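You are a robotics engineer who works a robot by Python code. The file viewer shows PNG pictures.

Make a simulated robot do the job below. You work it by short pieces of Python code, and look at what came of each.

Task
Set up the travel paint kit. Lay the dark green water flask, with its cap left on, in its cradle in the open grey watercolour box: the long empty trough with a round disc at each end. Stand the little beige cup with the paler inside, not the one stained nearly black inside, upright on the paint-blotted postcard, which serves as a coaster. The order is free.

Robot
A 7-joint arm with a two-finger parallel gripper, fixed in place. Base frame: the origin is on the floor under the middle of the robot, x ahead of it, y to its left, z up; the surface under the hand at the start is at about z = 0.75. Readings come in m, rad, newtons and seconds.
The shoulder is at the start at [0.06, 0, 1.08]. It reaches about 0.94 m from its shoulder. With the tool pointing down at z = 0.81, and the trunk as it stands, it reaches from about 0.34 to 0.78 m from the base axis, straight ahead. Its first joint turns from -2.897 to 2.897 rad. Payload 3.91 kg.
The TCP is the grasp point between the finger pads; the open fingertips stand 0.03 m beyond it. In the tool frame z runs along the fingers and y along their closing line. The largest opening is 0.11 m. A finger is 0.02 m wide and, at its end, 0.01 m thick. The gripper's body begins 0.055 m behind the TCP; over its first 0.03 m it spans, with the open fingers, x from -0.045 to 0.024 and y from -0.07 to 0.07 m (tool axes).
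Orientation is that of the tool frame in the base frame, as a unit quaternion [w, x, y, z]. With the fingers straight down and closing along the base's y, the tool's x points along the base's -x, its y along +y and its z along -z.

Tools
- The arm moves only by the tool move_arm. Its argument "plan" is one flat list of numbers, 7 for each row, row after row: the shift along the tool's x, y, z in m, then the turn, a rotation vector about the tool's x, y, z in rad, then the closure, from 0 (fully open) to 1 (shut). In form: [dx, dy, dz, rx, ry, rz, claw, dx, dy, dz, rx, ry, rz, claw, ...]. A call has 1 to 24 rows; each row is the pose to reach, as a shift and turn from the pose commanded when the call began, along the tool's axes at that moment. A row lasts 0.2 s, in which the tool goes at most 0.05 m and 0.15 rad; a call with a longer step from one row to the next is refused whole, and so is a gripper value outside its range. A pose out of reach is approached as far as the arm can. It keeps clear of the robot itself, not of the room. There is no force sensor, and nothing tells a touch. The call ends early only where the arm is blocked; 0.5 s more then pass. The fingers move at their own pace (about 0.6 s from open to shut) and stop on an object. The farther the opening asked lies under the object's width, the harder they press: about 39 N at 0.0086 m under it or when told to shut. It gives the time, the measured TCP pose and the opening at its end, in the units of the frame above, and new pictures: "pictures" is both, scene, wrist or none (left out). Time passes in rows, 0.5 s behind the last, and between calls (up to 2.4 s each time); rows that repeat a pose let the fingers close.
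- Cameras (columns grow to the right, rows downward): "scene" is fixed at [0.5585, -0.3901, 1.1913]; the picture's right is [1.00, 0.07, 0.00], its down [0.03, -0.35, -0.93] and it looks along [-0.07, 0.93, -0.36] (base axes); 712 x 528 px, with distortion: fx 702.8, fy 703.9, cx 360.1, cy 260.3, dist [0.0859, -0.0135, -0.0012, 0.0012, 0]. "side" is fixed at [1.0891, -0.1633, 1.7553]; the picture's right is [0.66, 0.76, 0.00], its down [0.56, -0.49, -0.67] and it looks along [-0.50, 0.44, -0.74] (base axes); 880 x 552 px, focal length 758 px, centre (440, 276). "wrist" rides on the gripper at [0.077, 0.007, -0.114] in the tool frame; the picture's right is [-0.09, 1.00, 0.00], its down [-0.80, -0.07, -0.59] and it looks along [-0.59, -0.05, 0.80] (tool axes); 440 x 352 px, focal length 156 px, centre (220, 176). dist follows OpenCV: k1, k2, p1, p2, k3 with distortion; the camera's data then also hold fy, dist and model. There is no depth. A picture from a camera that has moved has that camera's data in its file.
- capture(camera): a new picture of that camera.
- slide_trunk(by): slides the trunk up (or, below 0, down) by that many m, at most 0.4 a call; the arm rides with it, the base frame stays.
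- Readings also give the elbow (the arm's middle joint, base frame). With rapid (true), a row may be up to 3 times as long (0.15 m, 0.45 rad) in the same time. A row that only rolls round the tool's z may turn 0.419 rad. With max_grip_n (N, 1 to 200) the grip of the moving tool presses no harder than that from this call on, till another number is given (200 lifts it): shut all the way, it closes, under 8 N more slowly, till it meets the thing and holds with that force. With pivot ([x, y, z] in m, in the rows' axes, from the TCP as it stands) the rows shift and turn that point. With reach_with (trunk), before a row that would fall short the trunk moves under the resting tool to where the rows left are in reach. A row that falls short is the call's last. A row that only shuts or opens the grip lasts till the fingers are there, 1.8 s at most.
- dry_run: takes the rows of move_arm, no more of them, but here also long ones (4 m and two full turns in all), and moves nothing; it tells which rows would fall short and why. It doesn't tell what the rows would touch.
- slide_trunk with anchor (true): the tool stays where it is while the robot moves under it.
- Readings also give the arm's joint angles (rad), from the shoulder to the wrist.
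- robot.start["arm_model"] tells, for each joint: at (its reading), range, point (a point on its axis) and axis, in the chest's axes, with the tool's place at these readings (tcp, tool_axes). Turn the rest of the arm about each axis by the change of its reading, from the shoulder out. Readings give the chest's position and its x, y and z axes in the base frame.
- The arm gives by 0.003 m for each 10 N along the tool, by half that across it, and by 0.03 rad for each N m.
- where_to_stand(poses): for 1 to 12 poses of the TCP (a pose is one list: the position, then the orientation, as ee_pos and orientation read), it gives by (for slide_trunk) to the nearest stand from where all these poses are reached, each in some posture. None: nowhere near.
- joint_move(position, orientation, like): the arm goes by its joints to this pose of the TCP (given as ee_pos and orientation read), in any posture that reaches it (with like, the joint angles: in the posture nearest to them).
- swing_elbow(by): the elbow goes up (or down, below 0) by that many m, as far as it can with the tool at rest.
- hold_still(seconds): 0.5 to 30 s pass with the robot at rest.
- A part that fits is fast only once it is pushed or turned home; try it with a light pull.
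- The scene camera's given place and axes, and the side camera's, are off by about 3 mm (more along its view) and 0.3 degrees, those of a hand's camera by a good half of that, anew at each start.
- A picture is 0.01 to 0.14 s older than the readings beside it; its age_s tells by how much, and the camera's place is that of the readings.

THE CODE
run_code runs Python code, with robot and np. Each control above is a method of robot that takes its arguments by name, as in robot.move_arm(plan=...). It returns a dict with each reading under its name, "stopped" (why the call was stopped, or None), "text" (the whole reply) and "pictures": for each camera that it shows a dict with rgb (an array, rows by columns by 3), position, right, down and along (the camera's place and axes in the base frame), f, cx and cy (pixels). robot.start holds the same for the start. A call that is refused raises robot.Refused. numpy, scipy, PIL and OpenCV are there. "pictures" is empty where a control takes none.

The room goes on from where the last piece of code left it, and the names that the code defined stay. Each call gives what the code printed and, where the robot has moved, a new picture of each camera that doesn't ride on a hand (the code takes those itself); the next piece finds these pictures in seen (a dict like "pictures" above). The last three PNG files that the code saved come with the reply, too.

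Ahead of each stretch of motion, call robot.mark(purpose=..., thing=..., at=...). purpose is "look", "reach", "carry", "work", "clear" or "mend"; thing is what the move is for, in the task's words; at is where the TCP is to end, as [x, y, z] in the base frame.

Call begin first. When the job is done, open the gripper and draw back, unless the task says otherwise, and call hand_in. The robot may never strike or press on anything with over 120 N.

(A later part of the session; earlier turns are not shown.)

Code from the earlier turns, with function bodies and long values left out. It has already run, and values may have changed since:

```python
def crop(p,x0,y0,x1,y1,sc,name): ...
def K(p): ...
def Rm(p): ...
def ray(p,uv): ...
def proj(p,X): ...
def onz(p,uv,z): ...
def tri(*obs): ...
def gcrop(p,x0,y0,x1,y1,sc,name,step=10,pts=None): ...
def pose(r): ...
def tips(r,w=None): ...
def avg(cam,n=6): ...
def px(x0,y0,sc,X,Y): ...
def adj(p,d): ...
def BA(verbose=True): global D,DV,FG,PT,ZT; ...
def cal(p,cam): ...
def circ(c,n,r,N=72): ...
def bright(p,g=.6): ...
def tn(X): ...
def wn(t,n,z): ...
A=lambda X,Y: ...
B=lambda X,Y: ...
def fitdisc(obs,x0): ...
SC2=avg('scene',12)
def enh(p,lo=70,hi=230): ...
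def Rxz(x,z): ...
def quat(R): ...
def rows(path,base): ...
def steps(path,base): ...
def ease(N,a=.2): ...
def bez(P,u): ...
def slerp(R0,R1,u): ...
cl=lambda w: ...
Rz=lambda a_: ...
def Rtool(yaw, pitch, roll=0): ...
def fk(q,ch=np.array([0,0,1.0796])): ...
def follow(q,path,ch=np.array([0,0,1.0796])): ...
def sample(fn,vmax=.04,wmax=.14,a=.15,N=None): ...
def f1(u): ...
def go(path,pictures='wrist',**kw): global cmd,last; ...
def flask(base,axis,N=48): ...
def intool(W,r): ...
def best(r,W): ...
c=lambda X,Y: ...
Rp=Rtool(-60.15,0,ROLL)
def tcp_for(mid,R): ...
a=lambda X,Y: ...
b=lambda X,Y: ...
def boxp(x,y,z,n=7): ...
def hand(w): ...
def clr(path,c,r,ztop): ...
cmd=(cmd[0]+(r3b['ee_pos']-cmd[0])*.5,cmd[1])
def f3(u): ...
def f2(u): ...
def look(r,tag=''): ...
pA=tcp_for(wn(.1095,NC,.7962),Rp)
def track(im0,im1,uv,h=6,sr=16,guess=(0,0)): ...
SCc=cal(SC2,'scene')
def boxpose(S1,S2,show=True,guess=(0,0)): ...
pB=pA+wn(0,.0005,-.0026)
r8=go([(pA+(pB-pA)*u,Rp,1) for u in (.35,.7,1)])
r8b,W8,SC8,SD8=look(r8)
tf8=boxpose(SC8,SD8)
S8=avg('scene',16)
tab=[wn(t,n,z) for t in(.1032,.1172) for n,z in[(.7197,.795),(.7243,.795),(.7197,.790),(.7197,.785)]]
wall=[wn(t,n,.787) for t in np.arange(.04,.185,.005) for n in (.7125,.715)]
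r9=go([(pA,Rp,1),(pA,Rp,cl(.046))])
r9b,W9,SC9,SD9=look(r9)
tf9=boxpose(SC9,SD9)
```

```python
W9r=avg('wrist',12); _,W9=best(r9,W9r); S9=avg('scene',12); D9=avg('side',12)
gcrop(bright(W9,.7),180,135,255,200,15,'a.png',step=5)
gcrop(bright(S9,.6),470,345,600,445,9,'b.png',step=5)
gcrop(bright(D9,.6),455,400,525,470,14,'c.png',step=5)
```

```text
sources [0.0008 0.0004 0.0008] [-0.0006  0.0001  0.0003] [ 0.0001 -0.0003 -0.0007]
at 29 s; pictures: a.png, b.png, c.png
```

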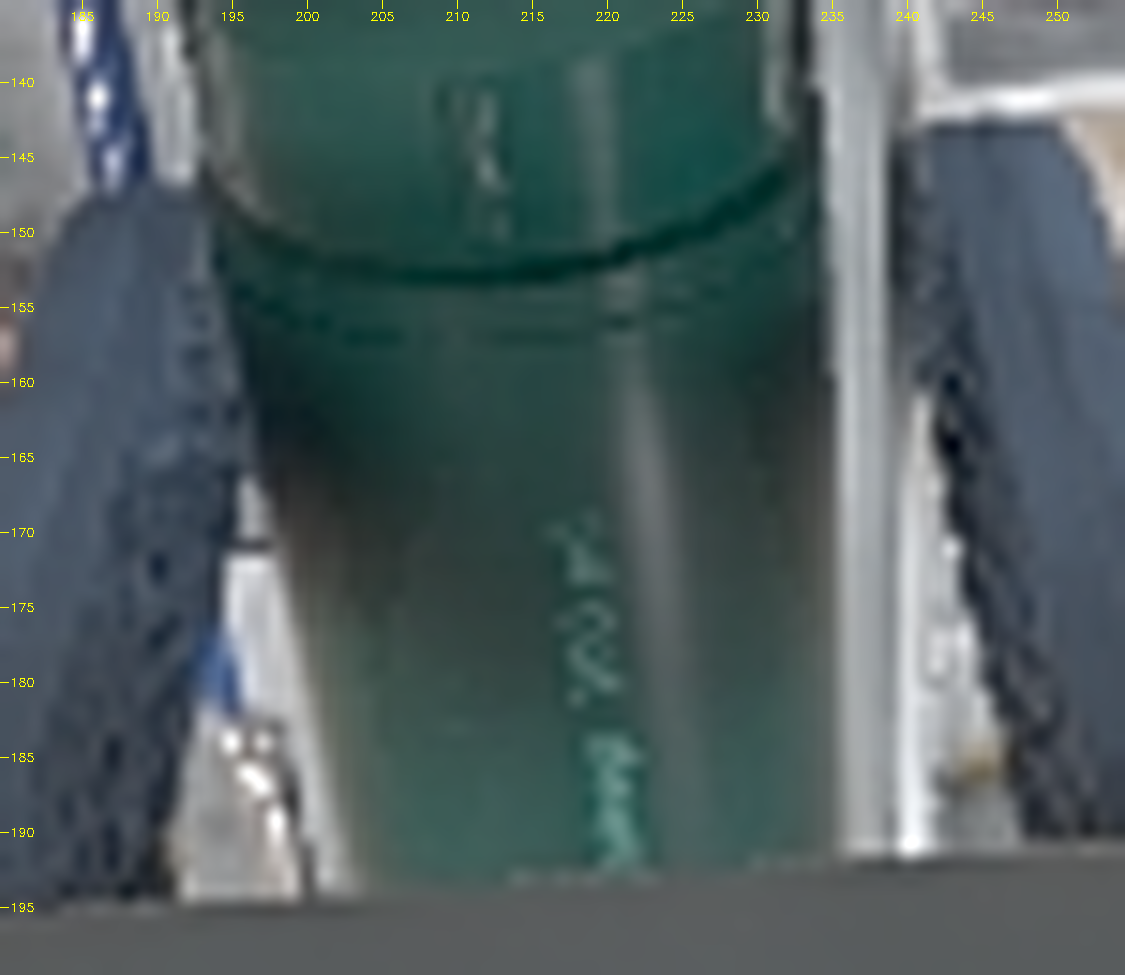

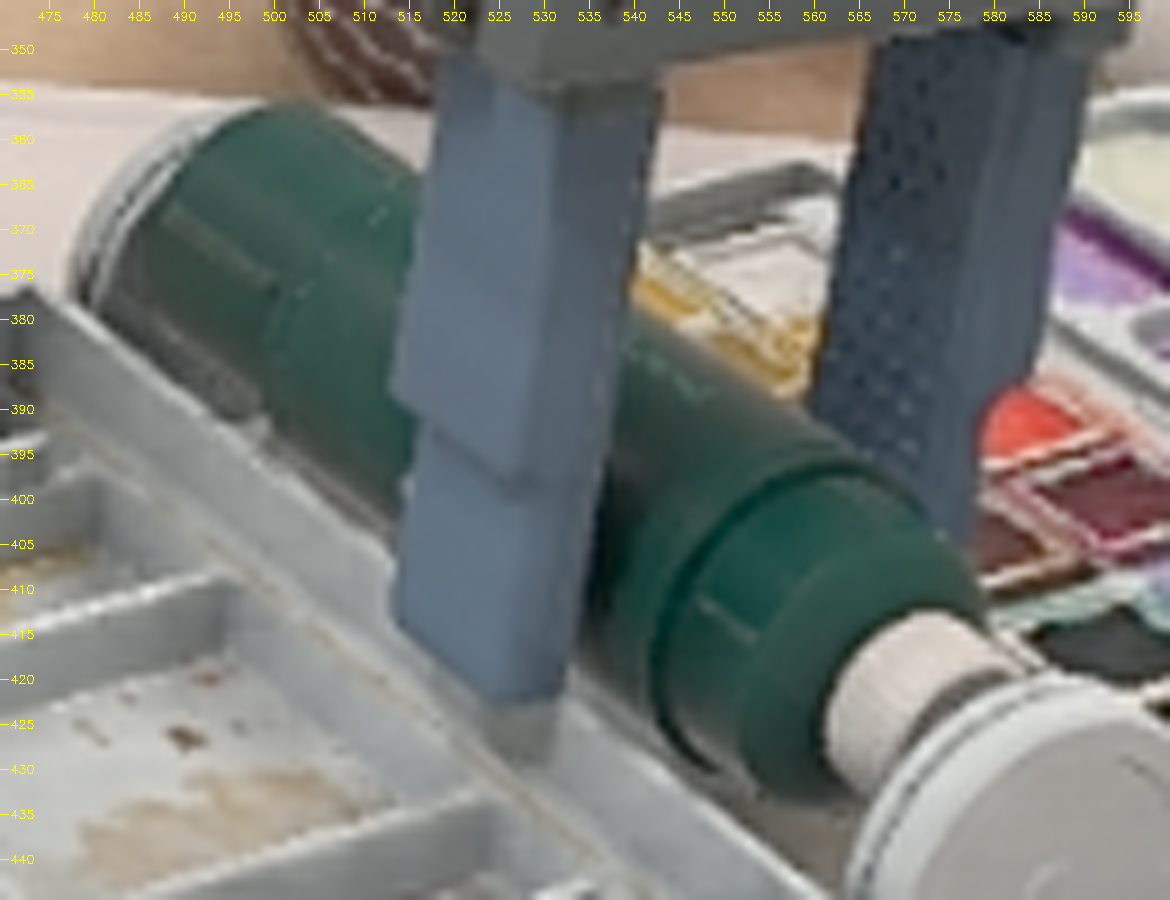

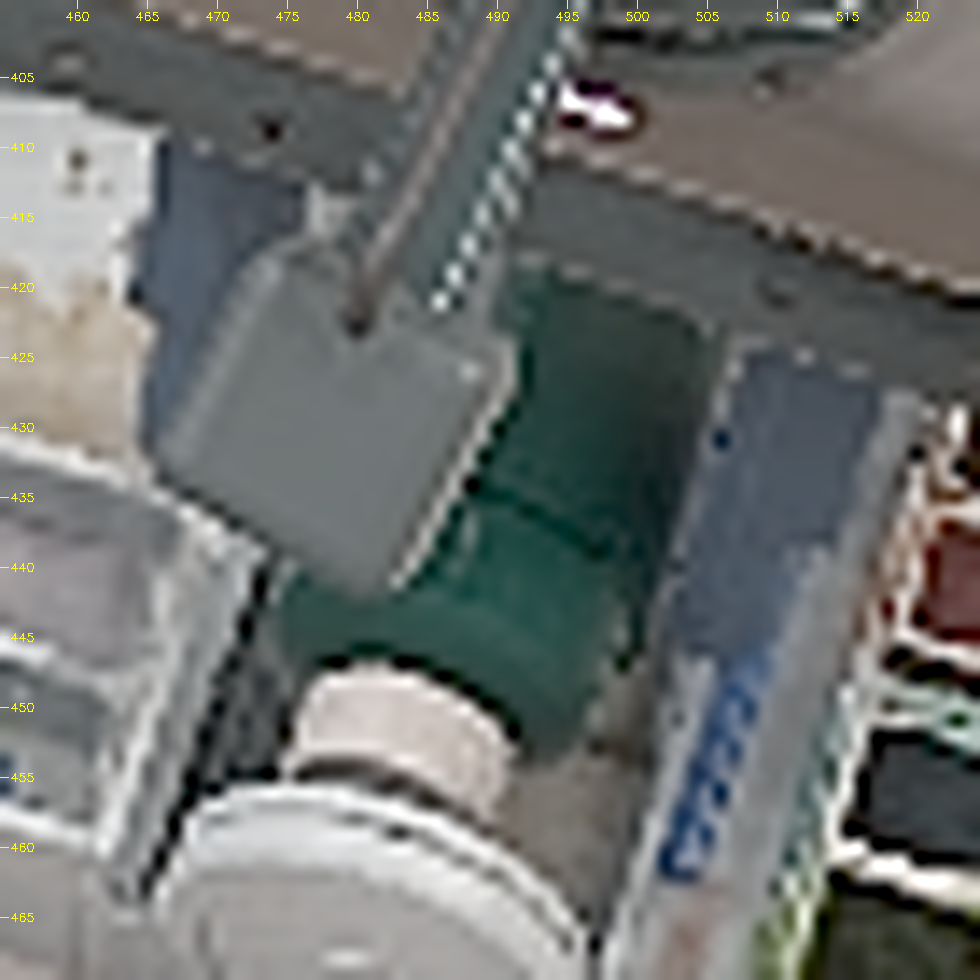

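```python
W9c=cal(W9,'wrist')
def ovl(t,n,z,dn=0,dz=0,S1=None,S2=None,W=None,tf=None):
    ax=wn(1,dn,dz);ax/=np.linalg.norm(ax); pts=flask(wn(t,n,z)-.0627*ax,ax,36)
    if tf is not None: pts=np.vstack([pts,[tf(wn(t_,n_,.795)) for t_ in(.1032,.1172) for n_ in (.7197,.7243,.7595,.764)]])
    gcrop(bright(S1,.6),470,345,610,455,8,'a.png',step=5,pts=proj(cal(S1,'scene'),pts))
    gcrop(bright(S2,.6),455,370,535,480,10,'b.png',step=5,pts=proj(cal(S2,'side'),pts))
    if W is not None: gcrop(bright(W,.7),170,85,265,200,9,'c.png',step=5,pts=proj(cal(W,'wrist'),pts))
ovl(.1097,.7452,.7945,S1=S9,S2=D9,W=W9,tf=tf9)
```

```text
at 29 s; pictures: a.png, b.png, c.png
```

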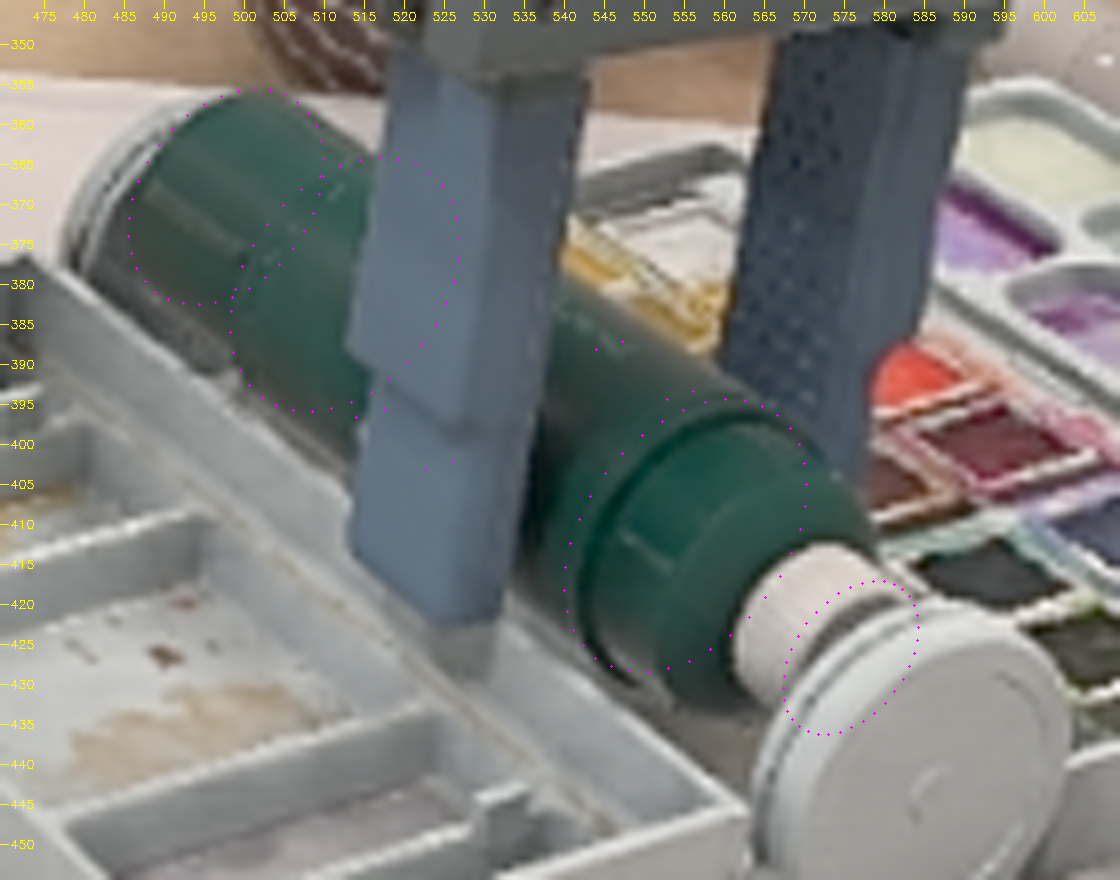

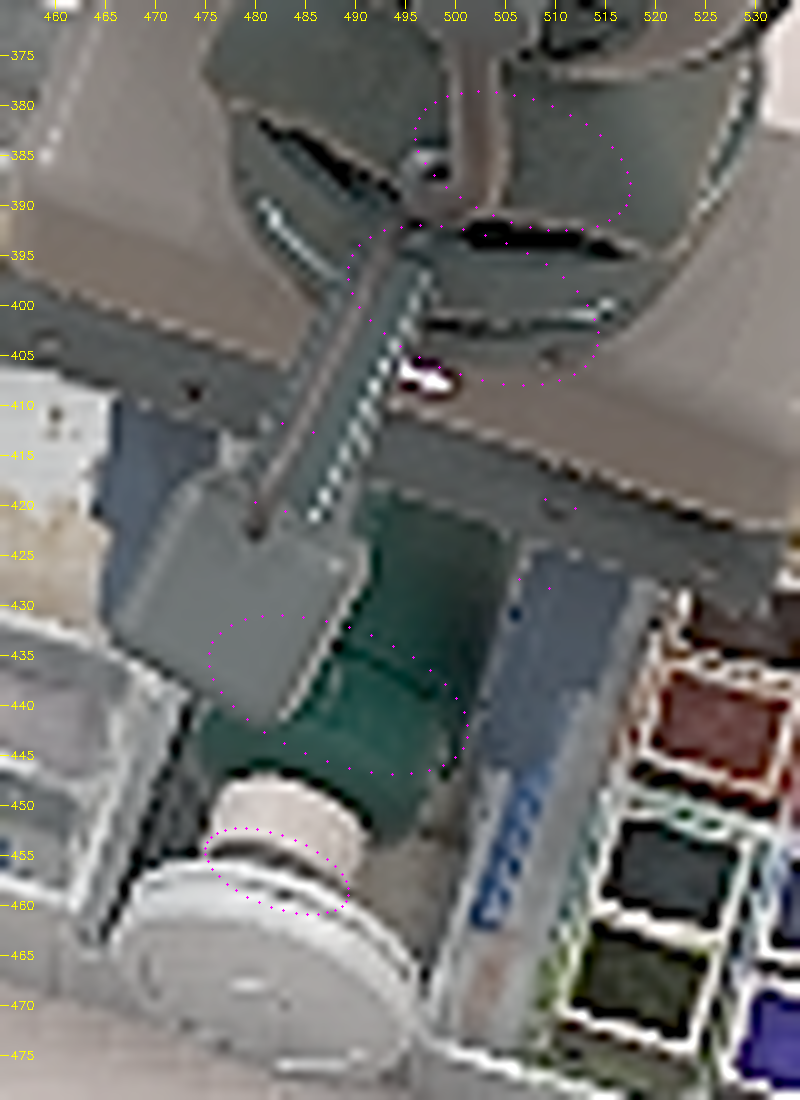

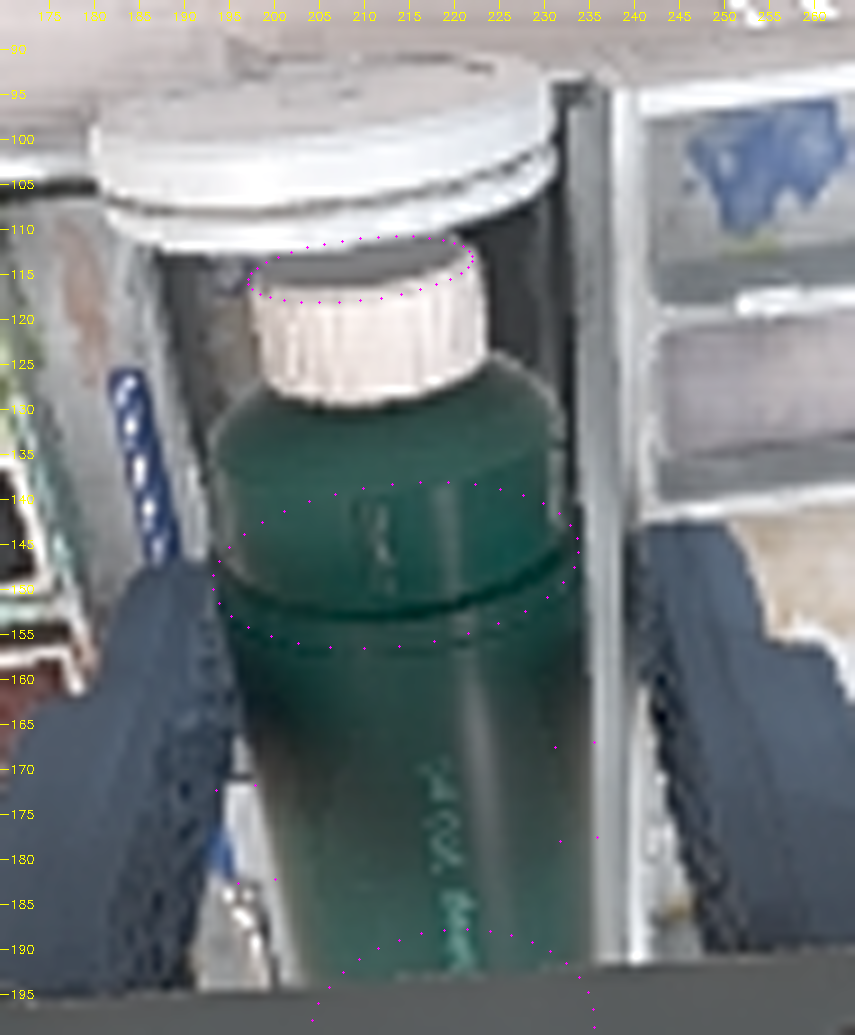

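```python
R0p=Rtool(-59.8,0,0)
pC=wn(.112,.7462,.858)
path=[(pA,Rp,cl(.056))]
for u in (.12,.35,.62,.85,1):
    v=max(0,(u-.35)/.65)
    path.append((np.r_[(pA+(pC-pA)*v)[:2],pA[2]+(pC[2]-pA[2])*u],slerp(Rp,R0p,v),cl(.056)))
for p,R,_ in path: print([tn(p+R@[0,y,.03]) for y in(-.028,.028)])
robot.mark(purpose='clear',thing='dark green water flask',at=[float(v) for v in pC])
r10=go(path)
W=avg('wrist',8); r10b,W10=best(r10,W); S10=avg('scene',10); D10=avg('side',10)
tf10=boxpose(S10,D10)
ovl(.1097,.7452,.7945,S1=S10,S2=D10,W=W10,tf=tf10)
```

```text
[array([0.1312, 0.7691, 0.7849]), array([0.1312, 0.7133, 0.7898])]
[array([0.1312, 0.7691, 0.7898]), array([0.1312, 0.7133, 0.7947])]
[array([0.1312, 0.7691, 0.7992]), array([0.1312, 0.7133, 0.8041])]
[array([0.1231, 0.7713, 0.8111]), array([0.1233, 0.7153, 0.814 ])]
[array([0.1163, 0.773 , 0.8213]), array([0.1166, 0.7171, 0.8225])]
[array([0.1118, 0.7742, 0.828 ]), array([0.1122, 0.7182, 0.828 ])]
clock: 30.6
ee_pos: [0.7033, 0.2734, 0.8598]
orientation: [0.0, 0.866, -0.499, -0.002]
width: 0.0562
joint angles: [-0.244, 1.229, 0.419, 0.826, -0.431, 1.157, -1.518]
elbow: [0.4133, 0.1047, 1.1753]
joints allow a turn about the tool's z of: [4.887, -1.571]
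trunk travel left (down, up): [-0.525, 0.085]
chest position: [-0.0004, 0.0001, 1.0797]
chest axes: [[1.0, 0.0, 0.0], [0.0, 1.0, -0.0001], [0.0, 0.0001, 1.0]]
stopped None err [ 0.0004 -0.0009  0.0018] [ 0.002   0.0035 -0.0018]
sources [0.0002 0.0004 0.0003] [-0.0011 -0.0002 -0.0005] [ 0.0008 -0.      0.0002]
29 shift t,n,z [-0.0002  0.0048  0.0002] turn deg [ 0.029  -0.0261  0.473 ] median res 0.15883612291642635
at 31 s; pictures: scene, side, a.png, b.png, c.png
```

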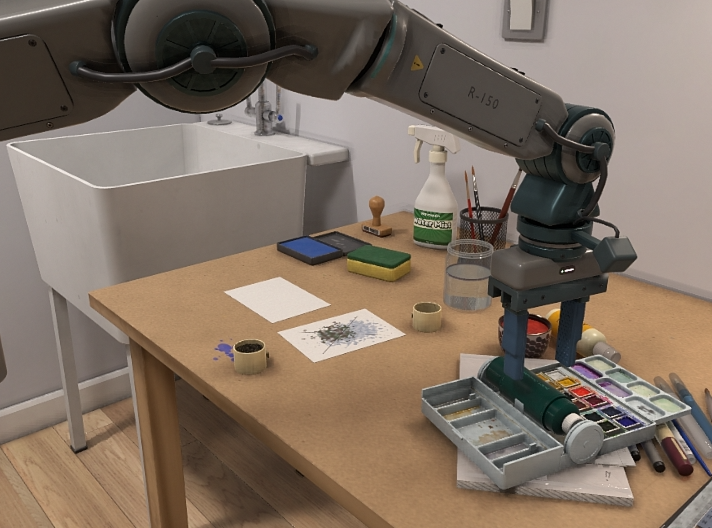

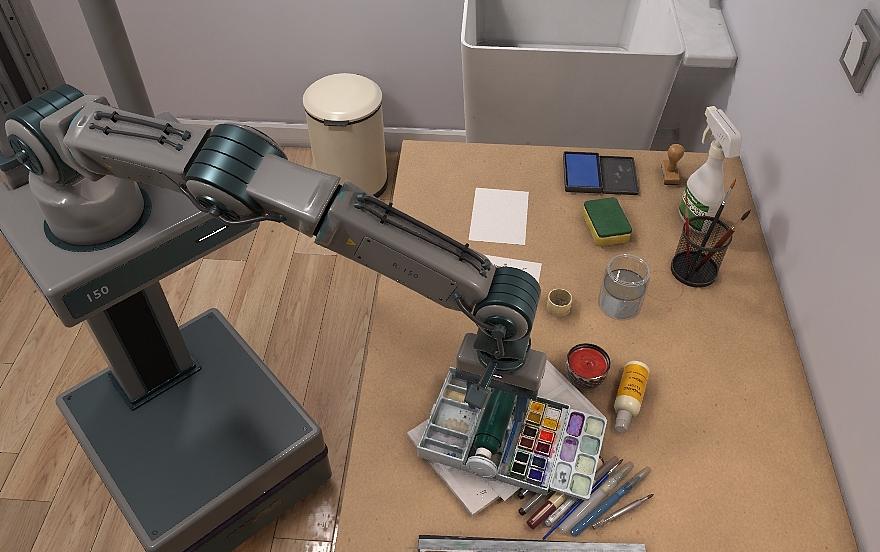

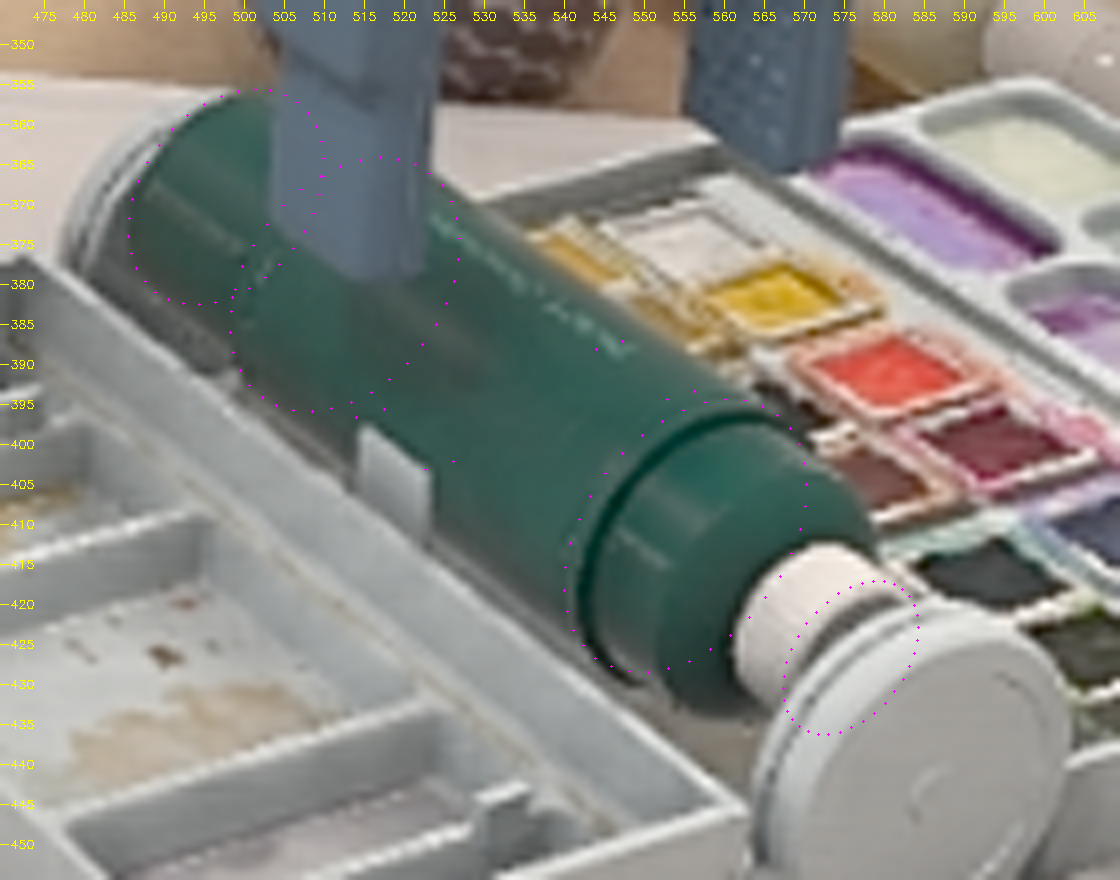

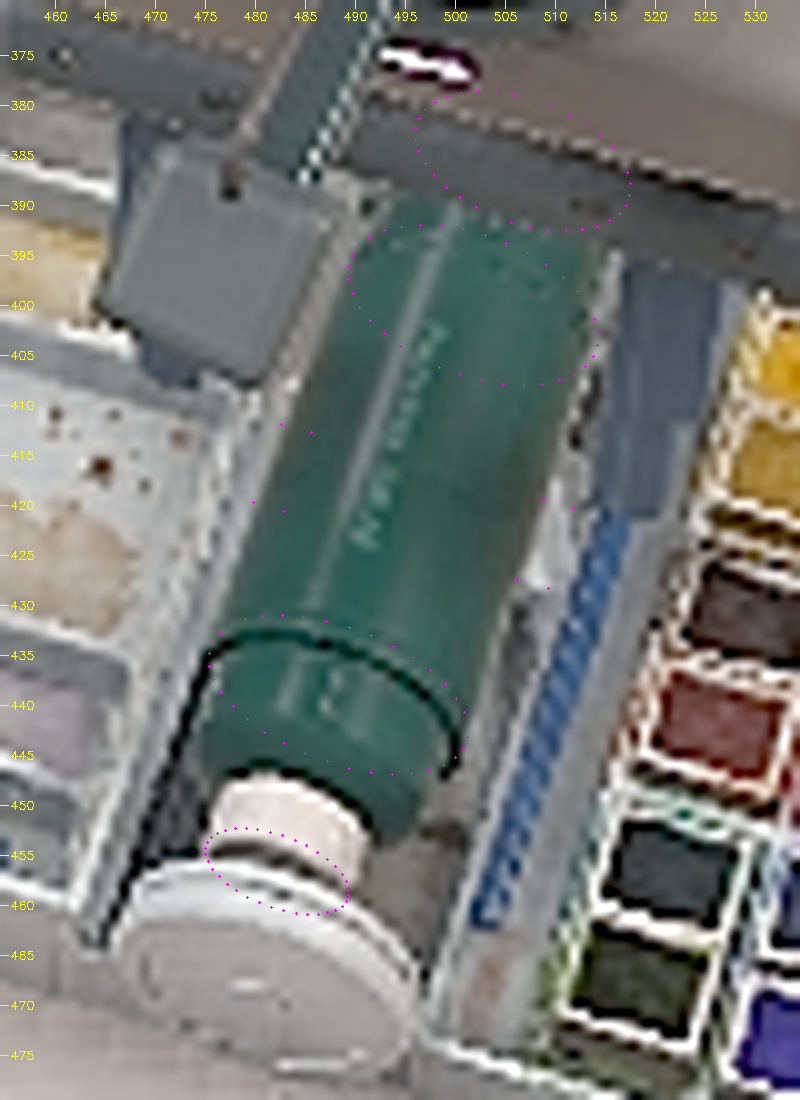

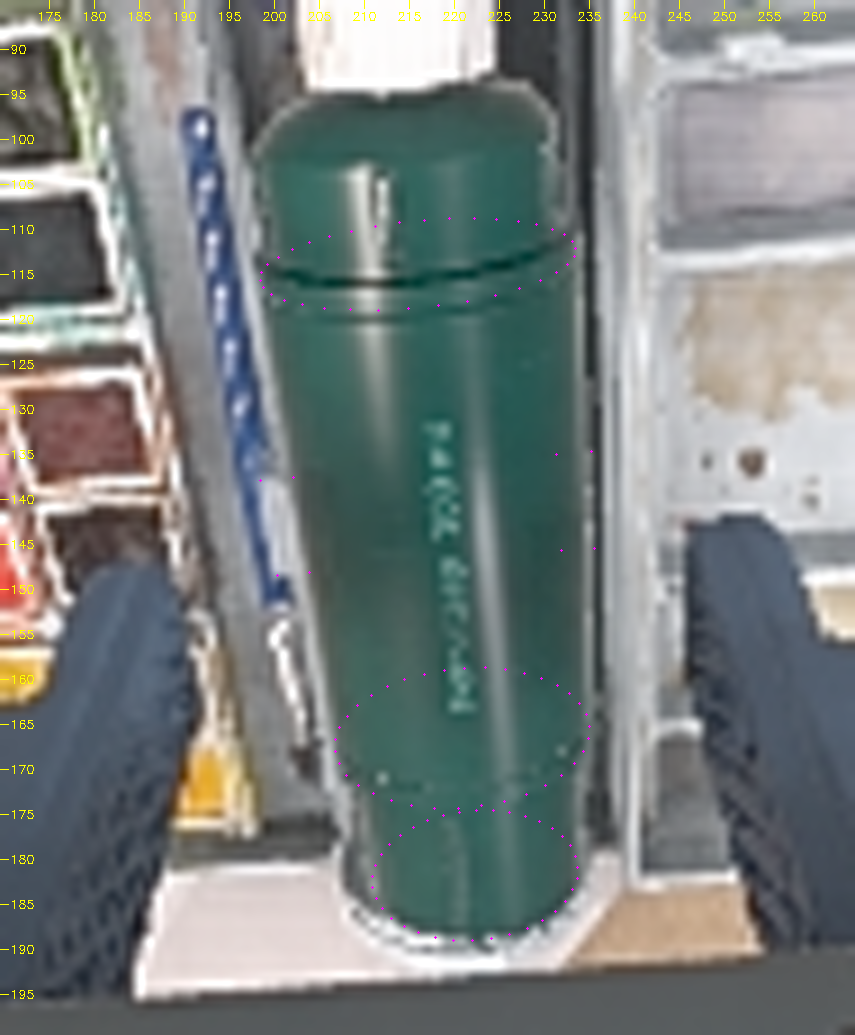

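```python
pD=wn(.110,.7465,.835)
robot.mark(purpose='work',thing='dark green water flask',at=[float(v) for v in pD])
path=[(wn(.111,.7465,.856),R0p,1),(wn(.110,.7465,.853),R0p,1),(wn(.110,.7465,.850),R0p,1)]+[(wn(.110,.7465,z),R0p,1) for z in (.846,.842,.8385,.835)]
r11=go(path)
def look2(r,t=.1097,n=.7452,z=.794):
    W=avg('wrist',6); rb,Wb=best(r,W); S1=avg('scene',8); S2=avg('side',8)
    print('tcp',tn(rb['ee_pos']),'err',tn(rb['ee_pos']-cmd[0]))
    tf=boxpose(S1,S2); ovl(t,n,z,S1=S1,S2=S2,W=Wb,tf=tf); return rb,Wb,S1,S2,tf
L11=look2(r11)
```

```text
clock: 32.2
ee_pos: [0.7042, 0.277, 0.843]
orientation: [0.0, 0.866, -0.499, 0.001]
width: 0.0
joint angles: [-0.255, 1.265, 0.414, 0.798, -0.435, 1.141, -1.518]
elbow: [0.4178, 0.1107, 1.1613]
joints allow a turn about the tool's z of: [4.887, -1.571]
trunk travel left (down, up): [-0.525, 0.085]
chest position: [-0.0001, -0.0005, 1.0805]
chest axes: [[1.0, 0.0001, 0.0012], [-0.0001, 1.0, 0.0004], [-0.0012, -0.0004, 1.0]]
stopped None err [0.002  0.0009 0.008 ] [-0.001  -0.0017 -0.0018]
sources [-0.0001  0.0005  0.0003] [ 0.0002 -0.0001  0.0003] [-0.0001 -0.0002 -0.0005]
tcp [0.1108 0.7485 0.8427] err [0.0008 0.002  0.0077]
29 shift t,n,z [-0.0002  0.0049  0.0001] turn deg [ 0.0439 -0.0413  0.4563] median res 0.14523607222378132
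at 32 s; pictures: scene, side, a.png, b.png, c.png
```

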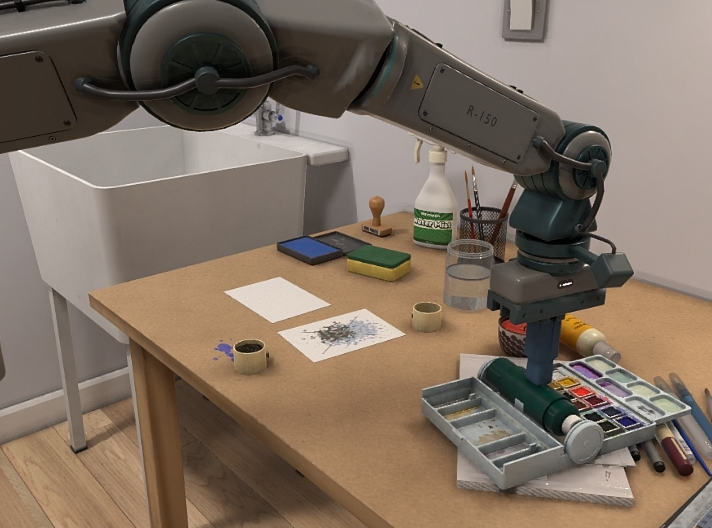

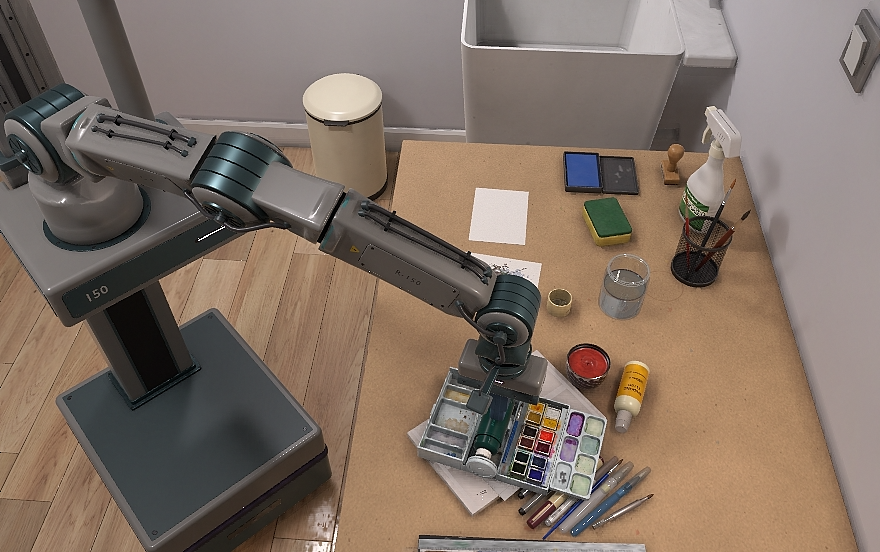

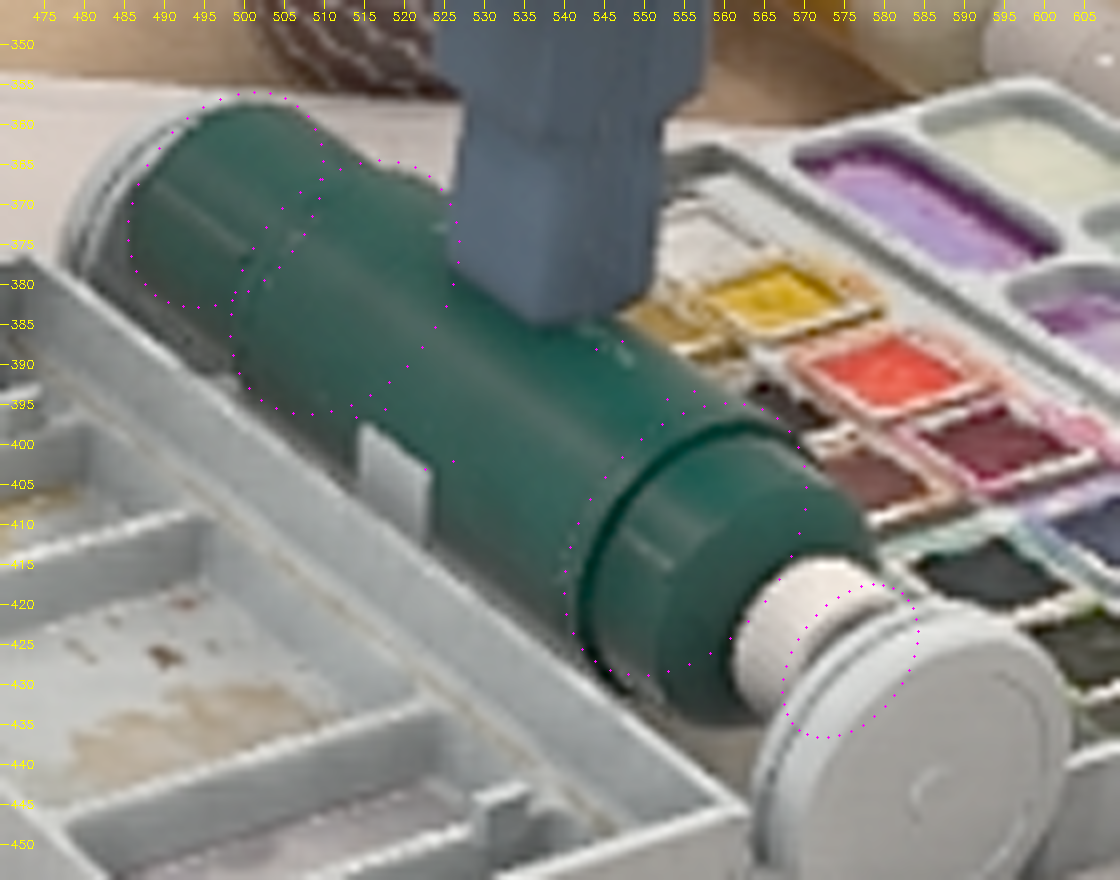

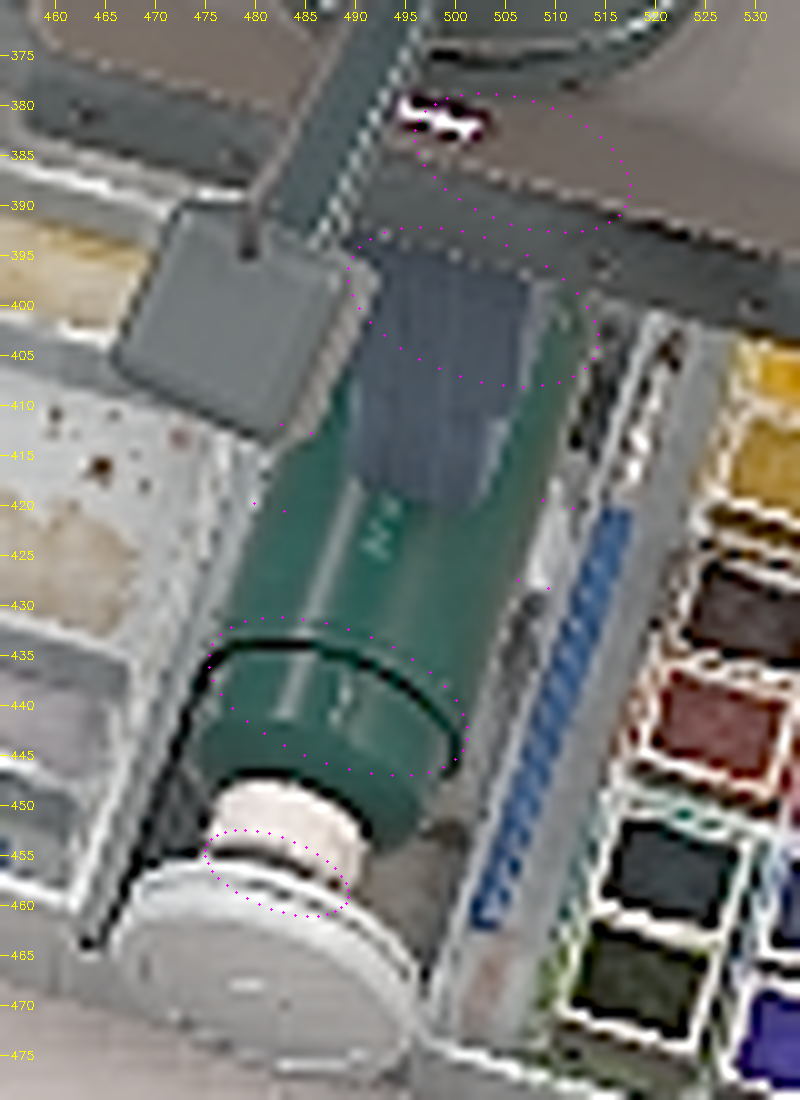

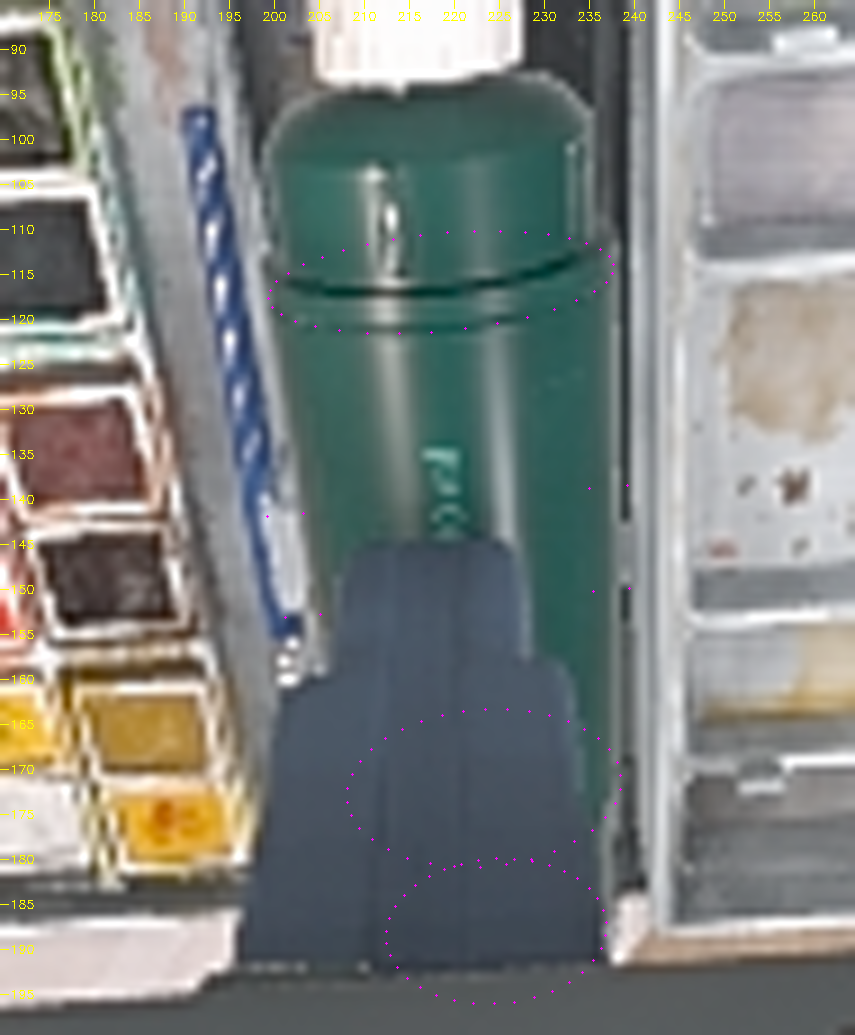

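```python
pD=wn(.110,.7465,.829)
robot.mark(purpose='work',thing='dark green water flask',at=[float(v) for v in pD])
r12=go([(wn(.110,.7465,z),R0p,1) for z in (.833,.831,.829)])
L12=look2(r12,z=.792)
```

```text
clock: 33.1
ee_pos: [0.7049, 0.2758, 0.842]
orientation: [-0.003, 0.866, -0.499, 0.001]
width: 0.0
joint angles: [-0.257, 1.269, 0.414, 0.794, -0.436, 1.136, -1.518]
elbow: [0.4139, 0.1096, 1.1595]
joints allow a turn about the tool's z of: [4.887, -1.571]
trunk travel left (down, up): [-0.525, 0.085]
chest position: [-0.0004, -0.0007, 1.0803]
chest axes: [[1.0, 0.0001, 0.0014], [-0.0001, 1.0, 0.0005], [-0.0014, -0.0005, 1.0]]
stopped None err [ 0.0027 -0.0003  0.013 ] [ 0.0042 -0.0047 -0.0018]
sources [-0.0003 -0.0006  0.0015] [-0.0002  0.0012  0.0007] [ 0.0003 -0.0007 -0.0016]
tcp [0.1113 0.7492 0.8405] err [0.0013 0.0027 0.0115]
29 shift t,n,z [-0.0012 -0.0028 -0.0001] turn deg [0.0995 0.0433 0.6811] median res 0.1259410366302518
at 35 s; pictures: scene, side, a.png, b.png, c.png
```

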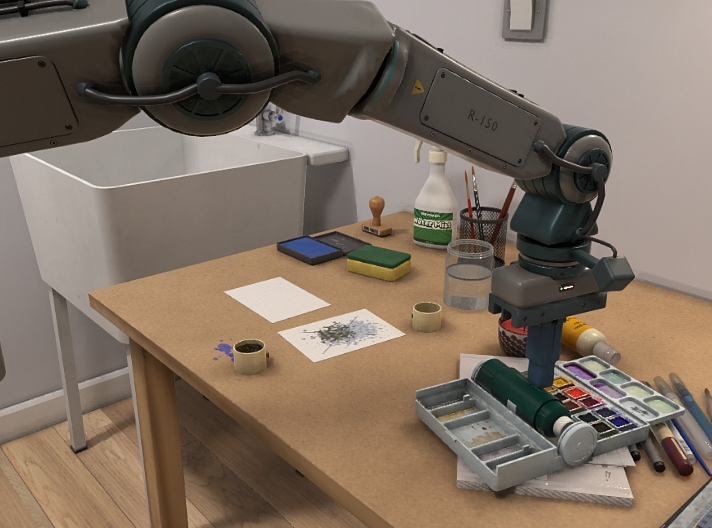

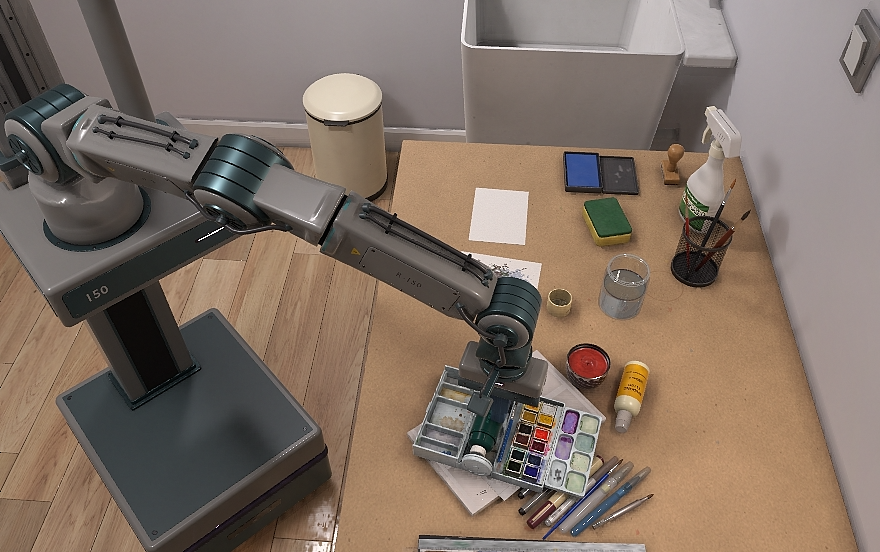

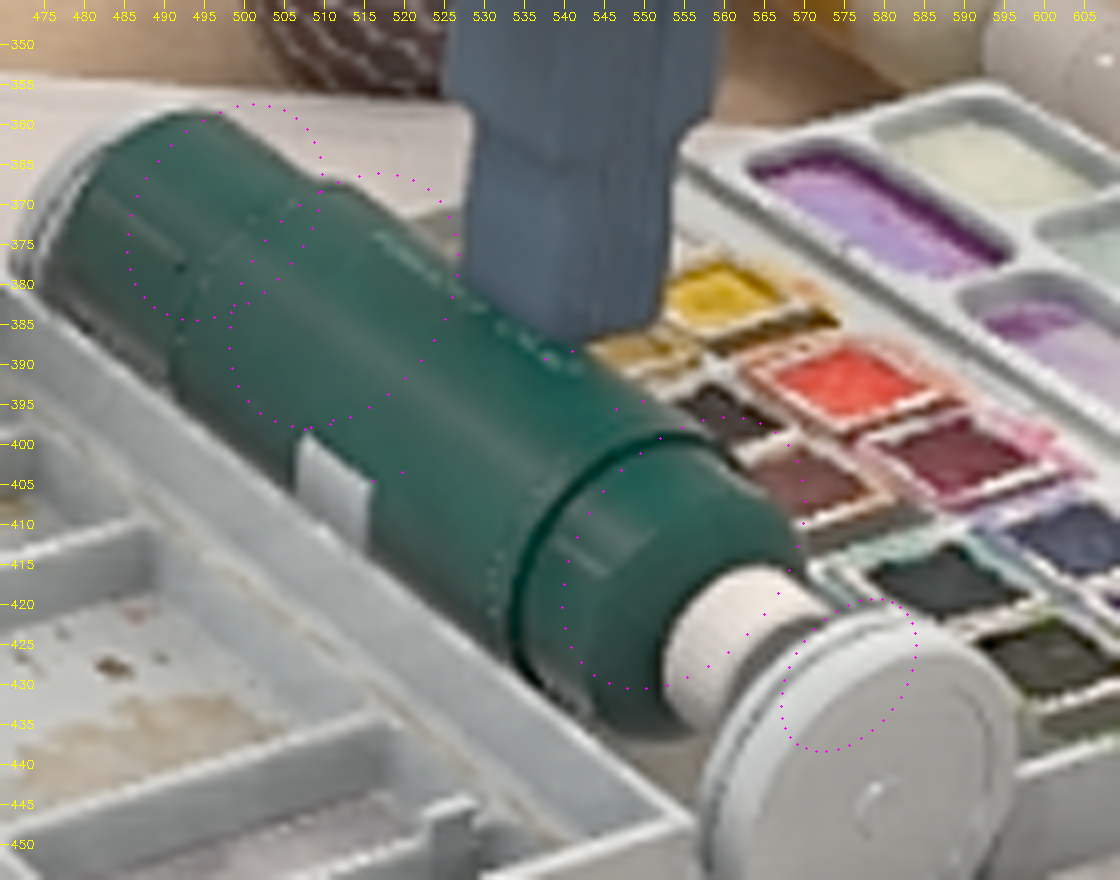

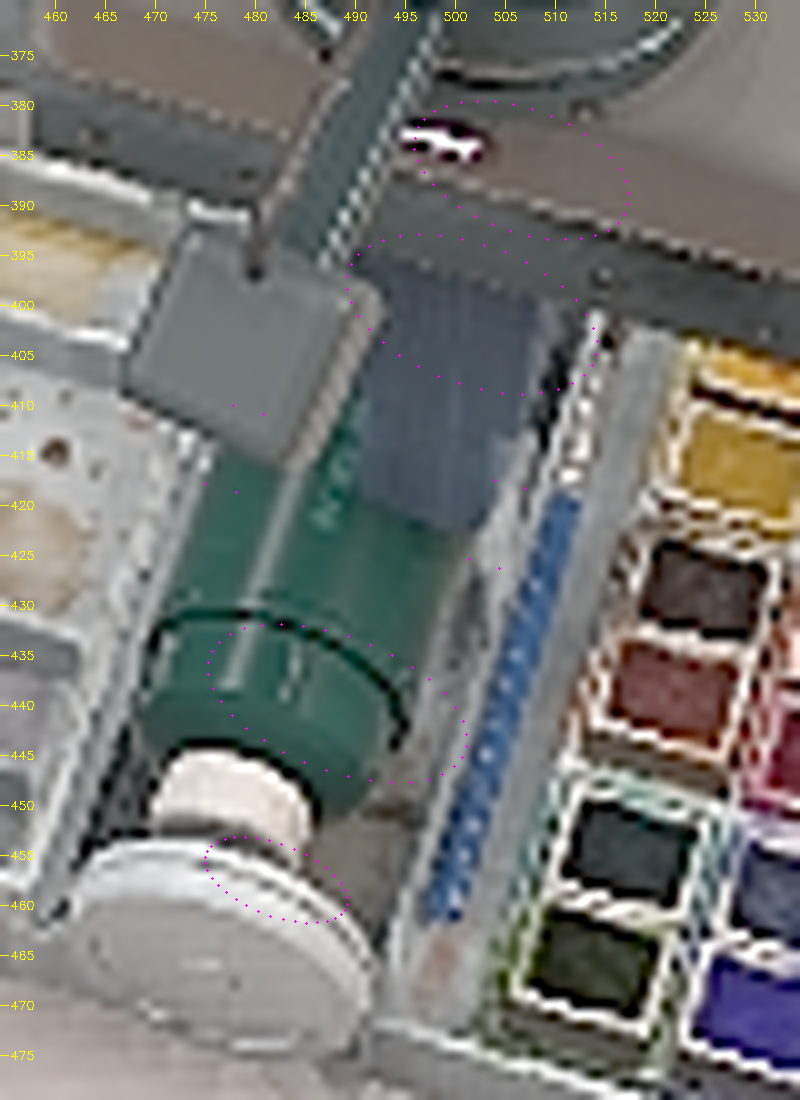

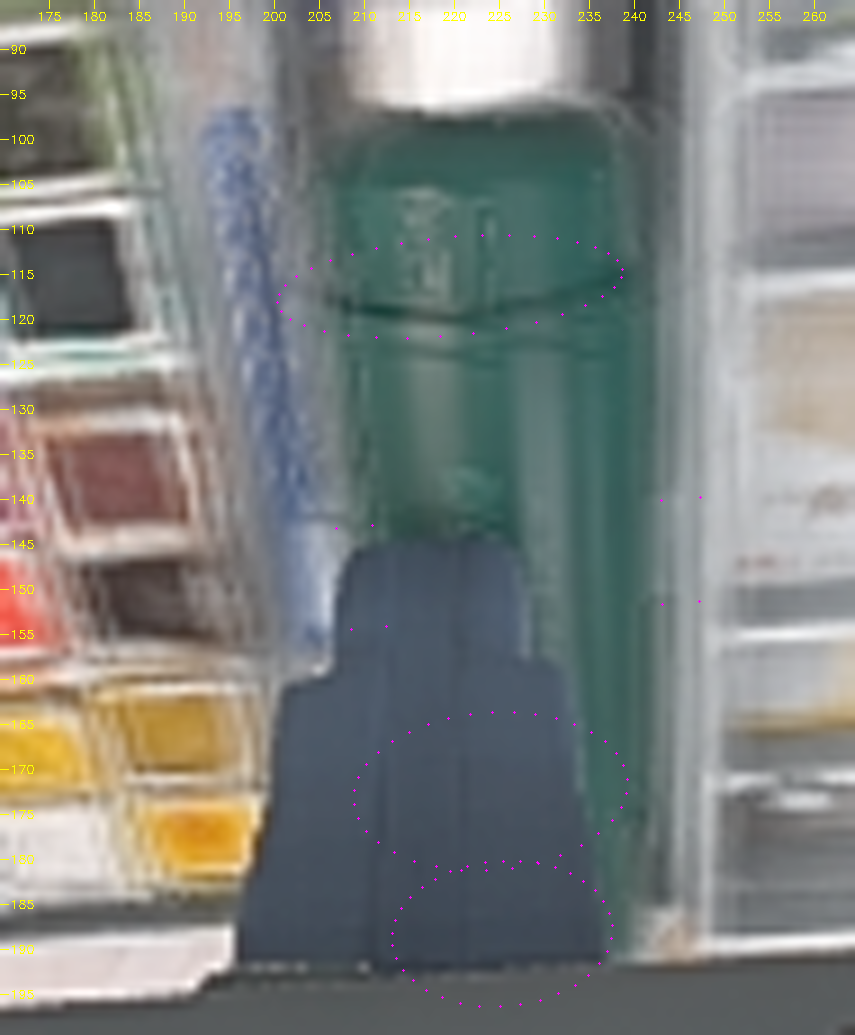

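```python
pE=wn(.110,.7465,.858)
robot.mark(purpose='clear',thing='dark green water flask',at=[float(v) for v in pE])
r13=go([(wn(.110,.7465,z),R0p,1) for z in (.840,.851,.858)])
L13=look2(r13,t=.1085,n=.7372,z=.792)
```

```text
clock: 36.0
ee_pos: [0.703, 0.2762, 0.8592]
orientation: [0.001, 0.867, -0.499, -0.001]
width: 0.0
joint angles: [-0.251, 1.234, 0.417, 0.813, -0.428, 1.162, -1.518]
elbow: [0.4132, 0.1056, 1.1743]
joints allow a turn about the tool's z of: [4.887, -1.571]
trunk travel left (down, up): [-0.525, 0.085]
chest position: [-0.0006, 0.0008, 1.0795]
chest axes: [[1.0, 0.0, -0.0001], [0.0, 1.0, -0.0001], [0.0001, 0.0001, 1.0]]
stopped None err [0.0008 0.0001 0.0012] [-0.0007  0.0027 -0.0008]
sources [ 0.0006  0.0001 -0.0001] [-0.0002  0.0007 -0.0001] [-0.0002 -0.0007  0.0002]
tcp [0.1101 0.7466 0.8593] err [0.0001 0.0001 0.0013]
30 shift t,n,z [-0.0018 -0.0038 -0.    ] turn deg [ 0.0545 -0.0541  0.3908] median res 0.14663909751115511
at 36 s; pictures: scene, side, a.png, b.png, c.png
```

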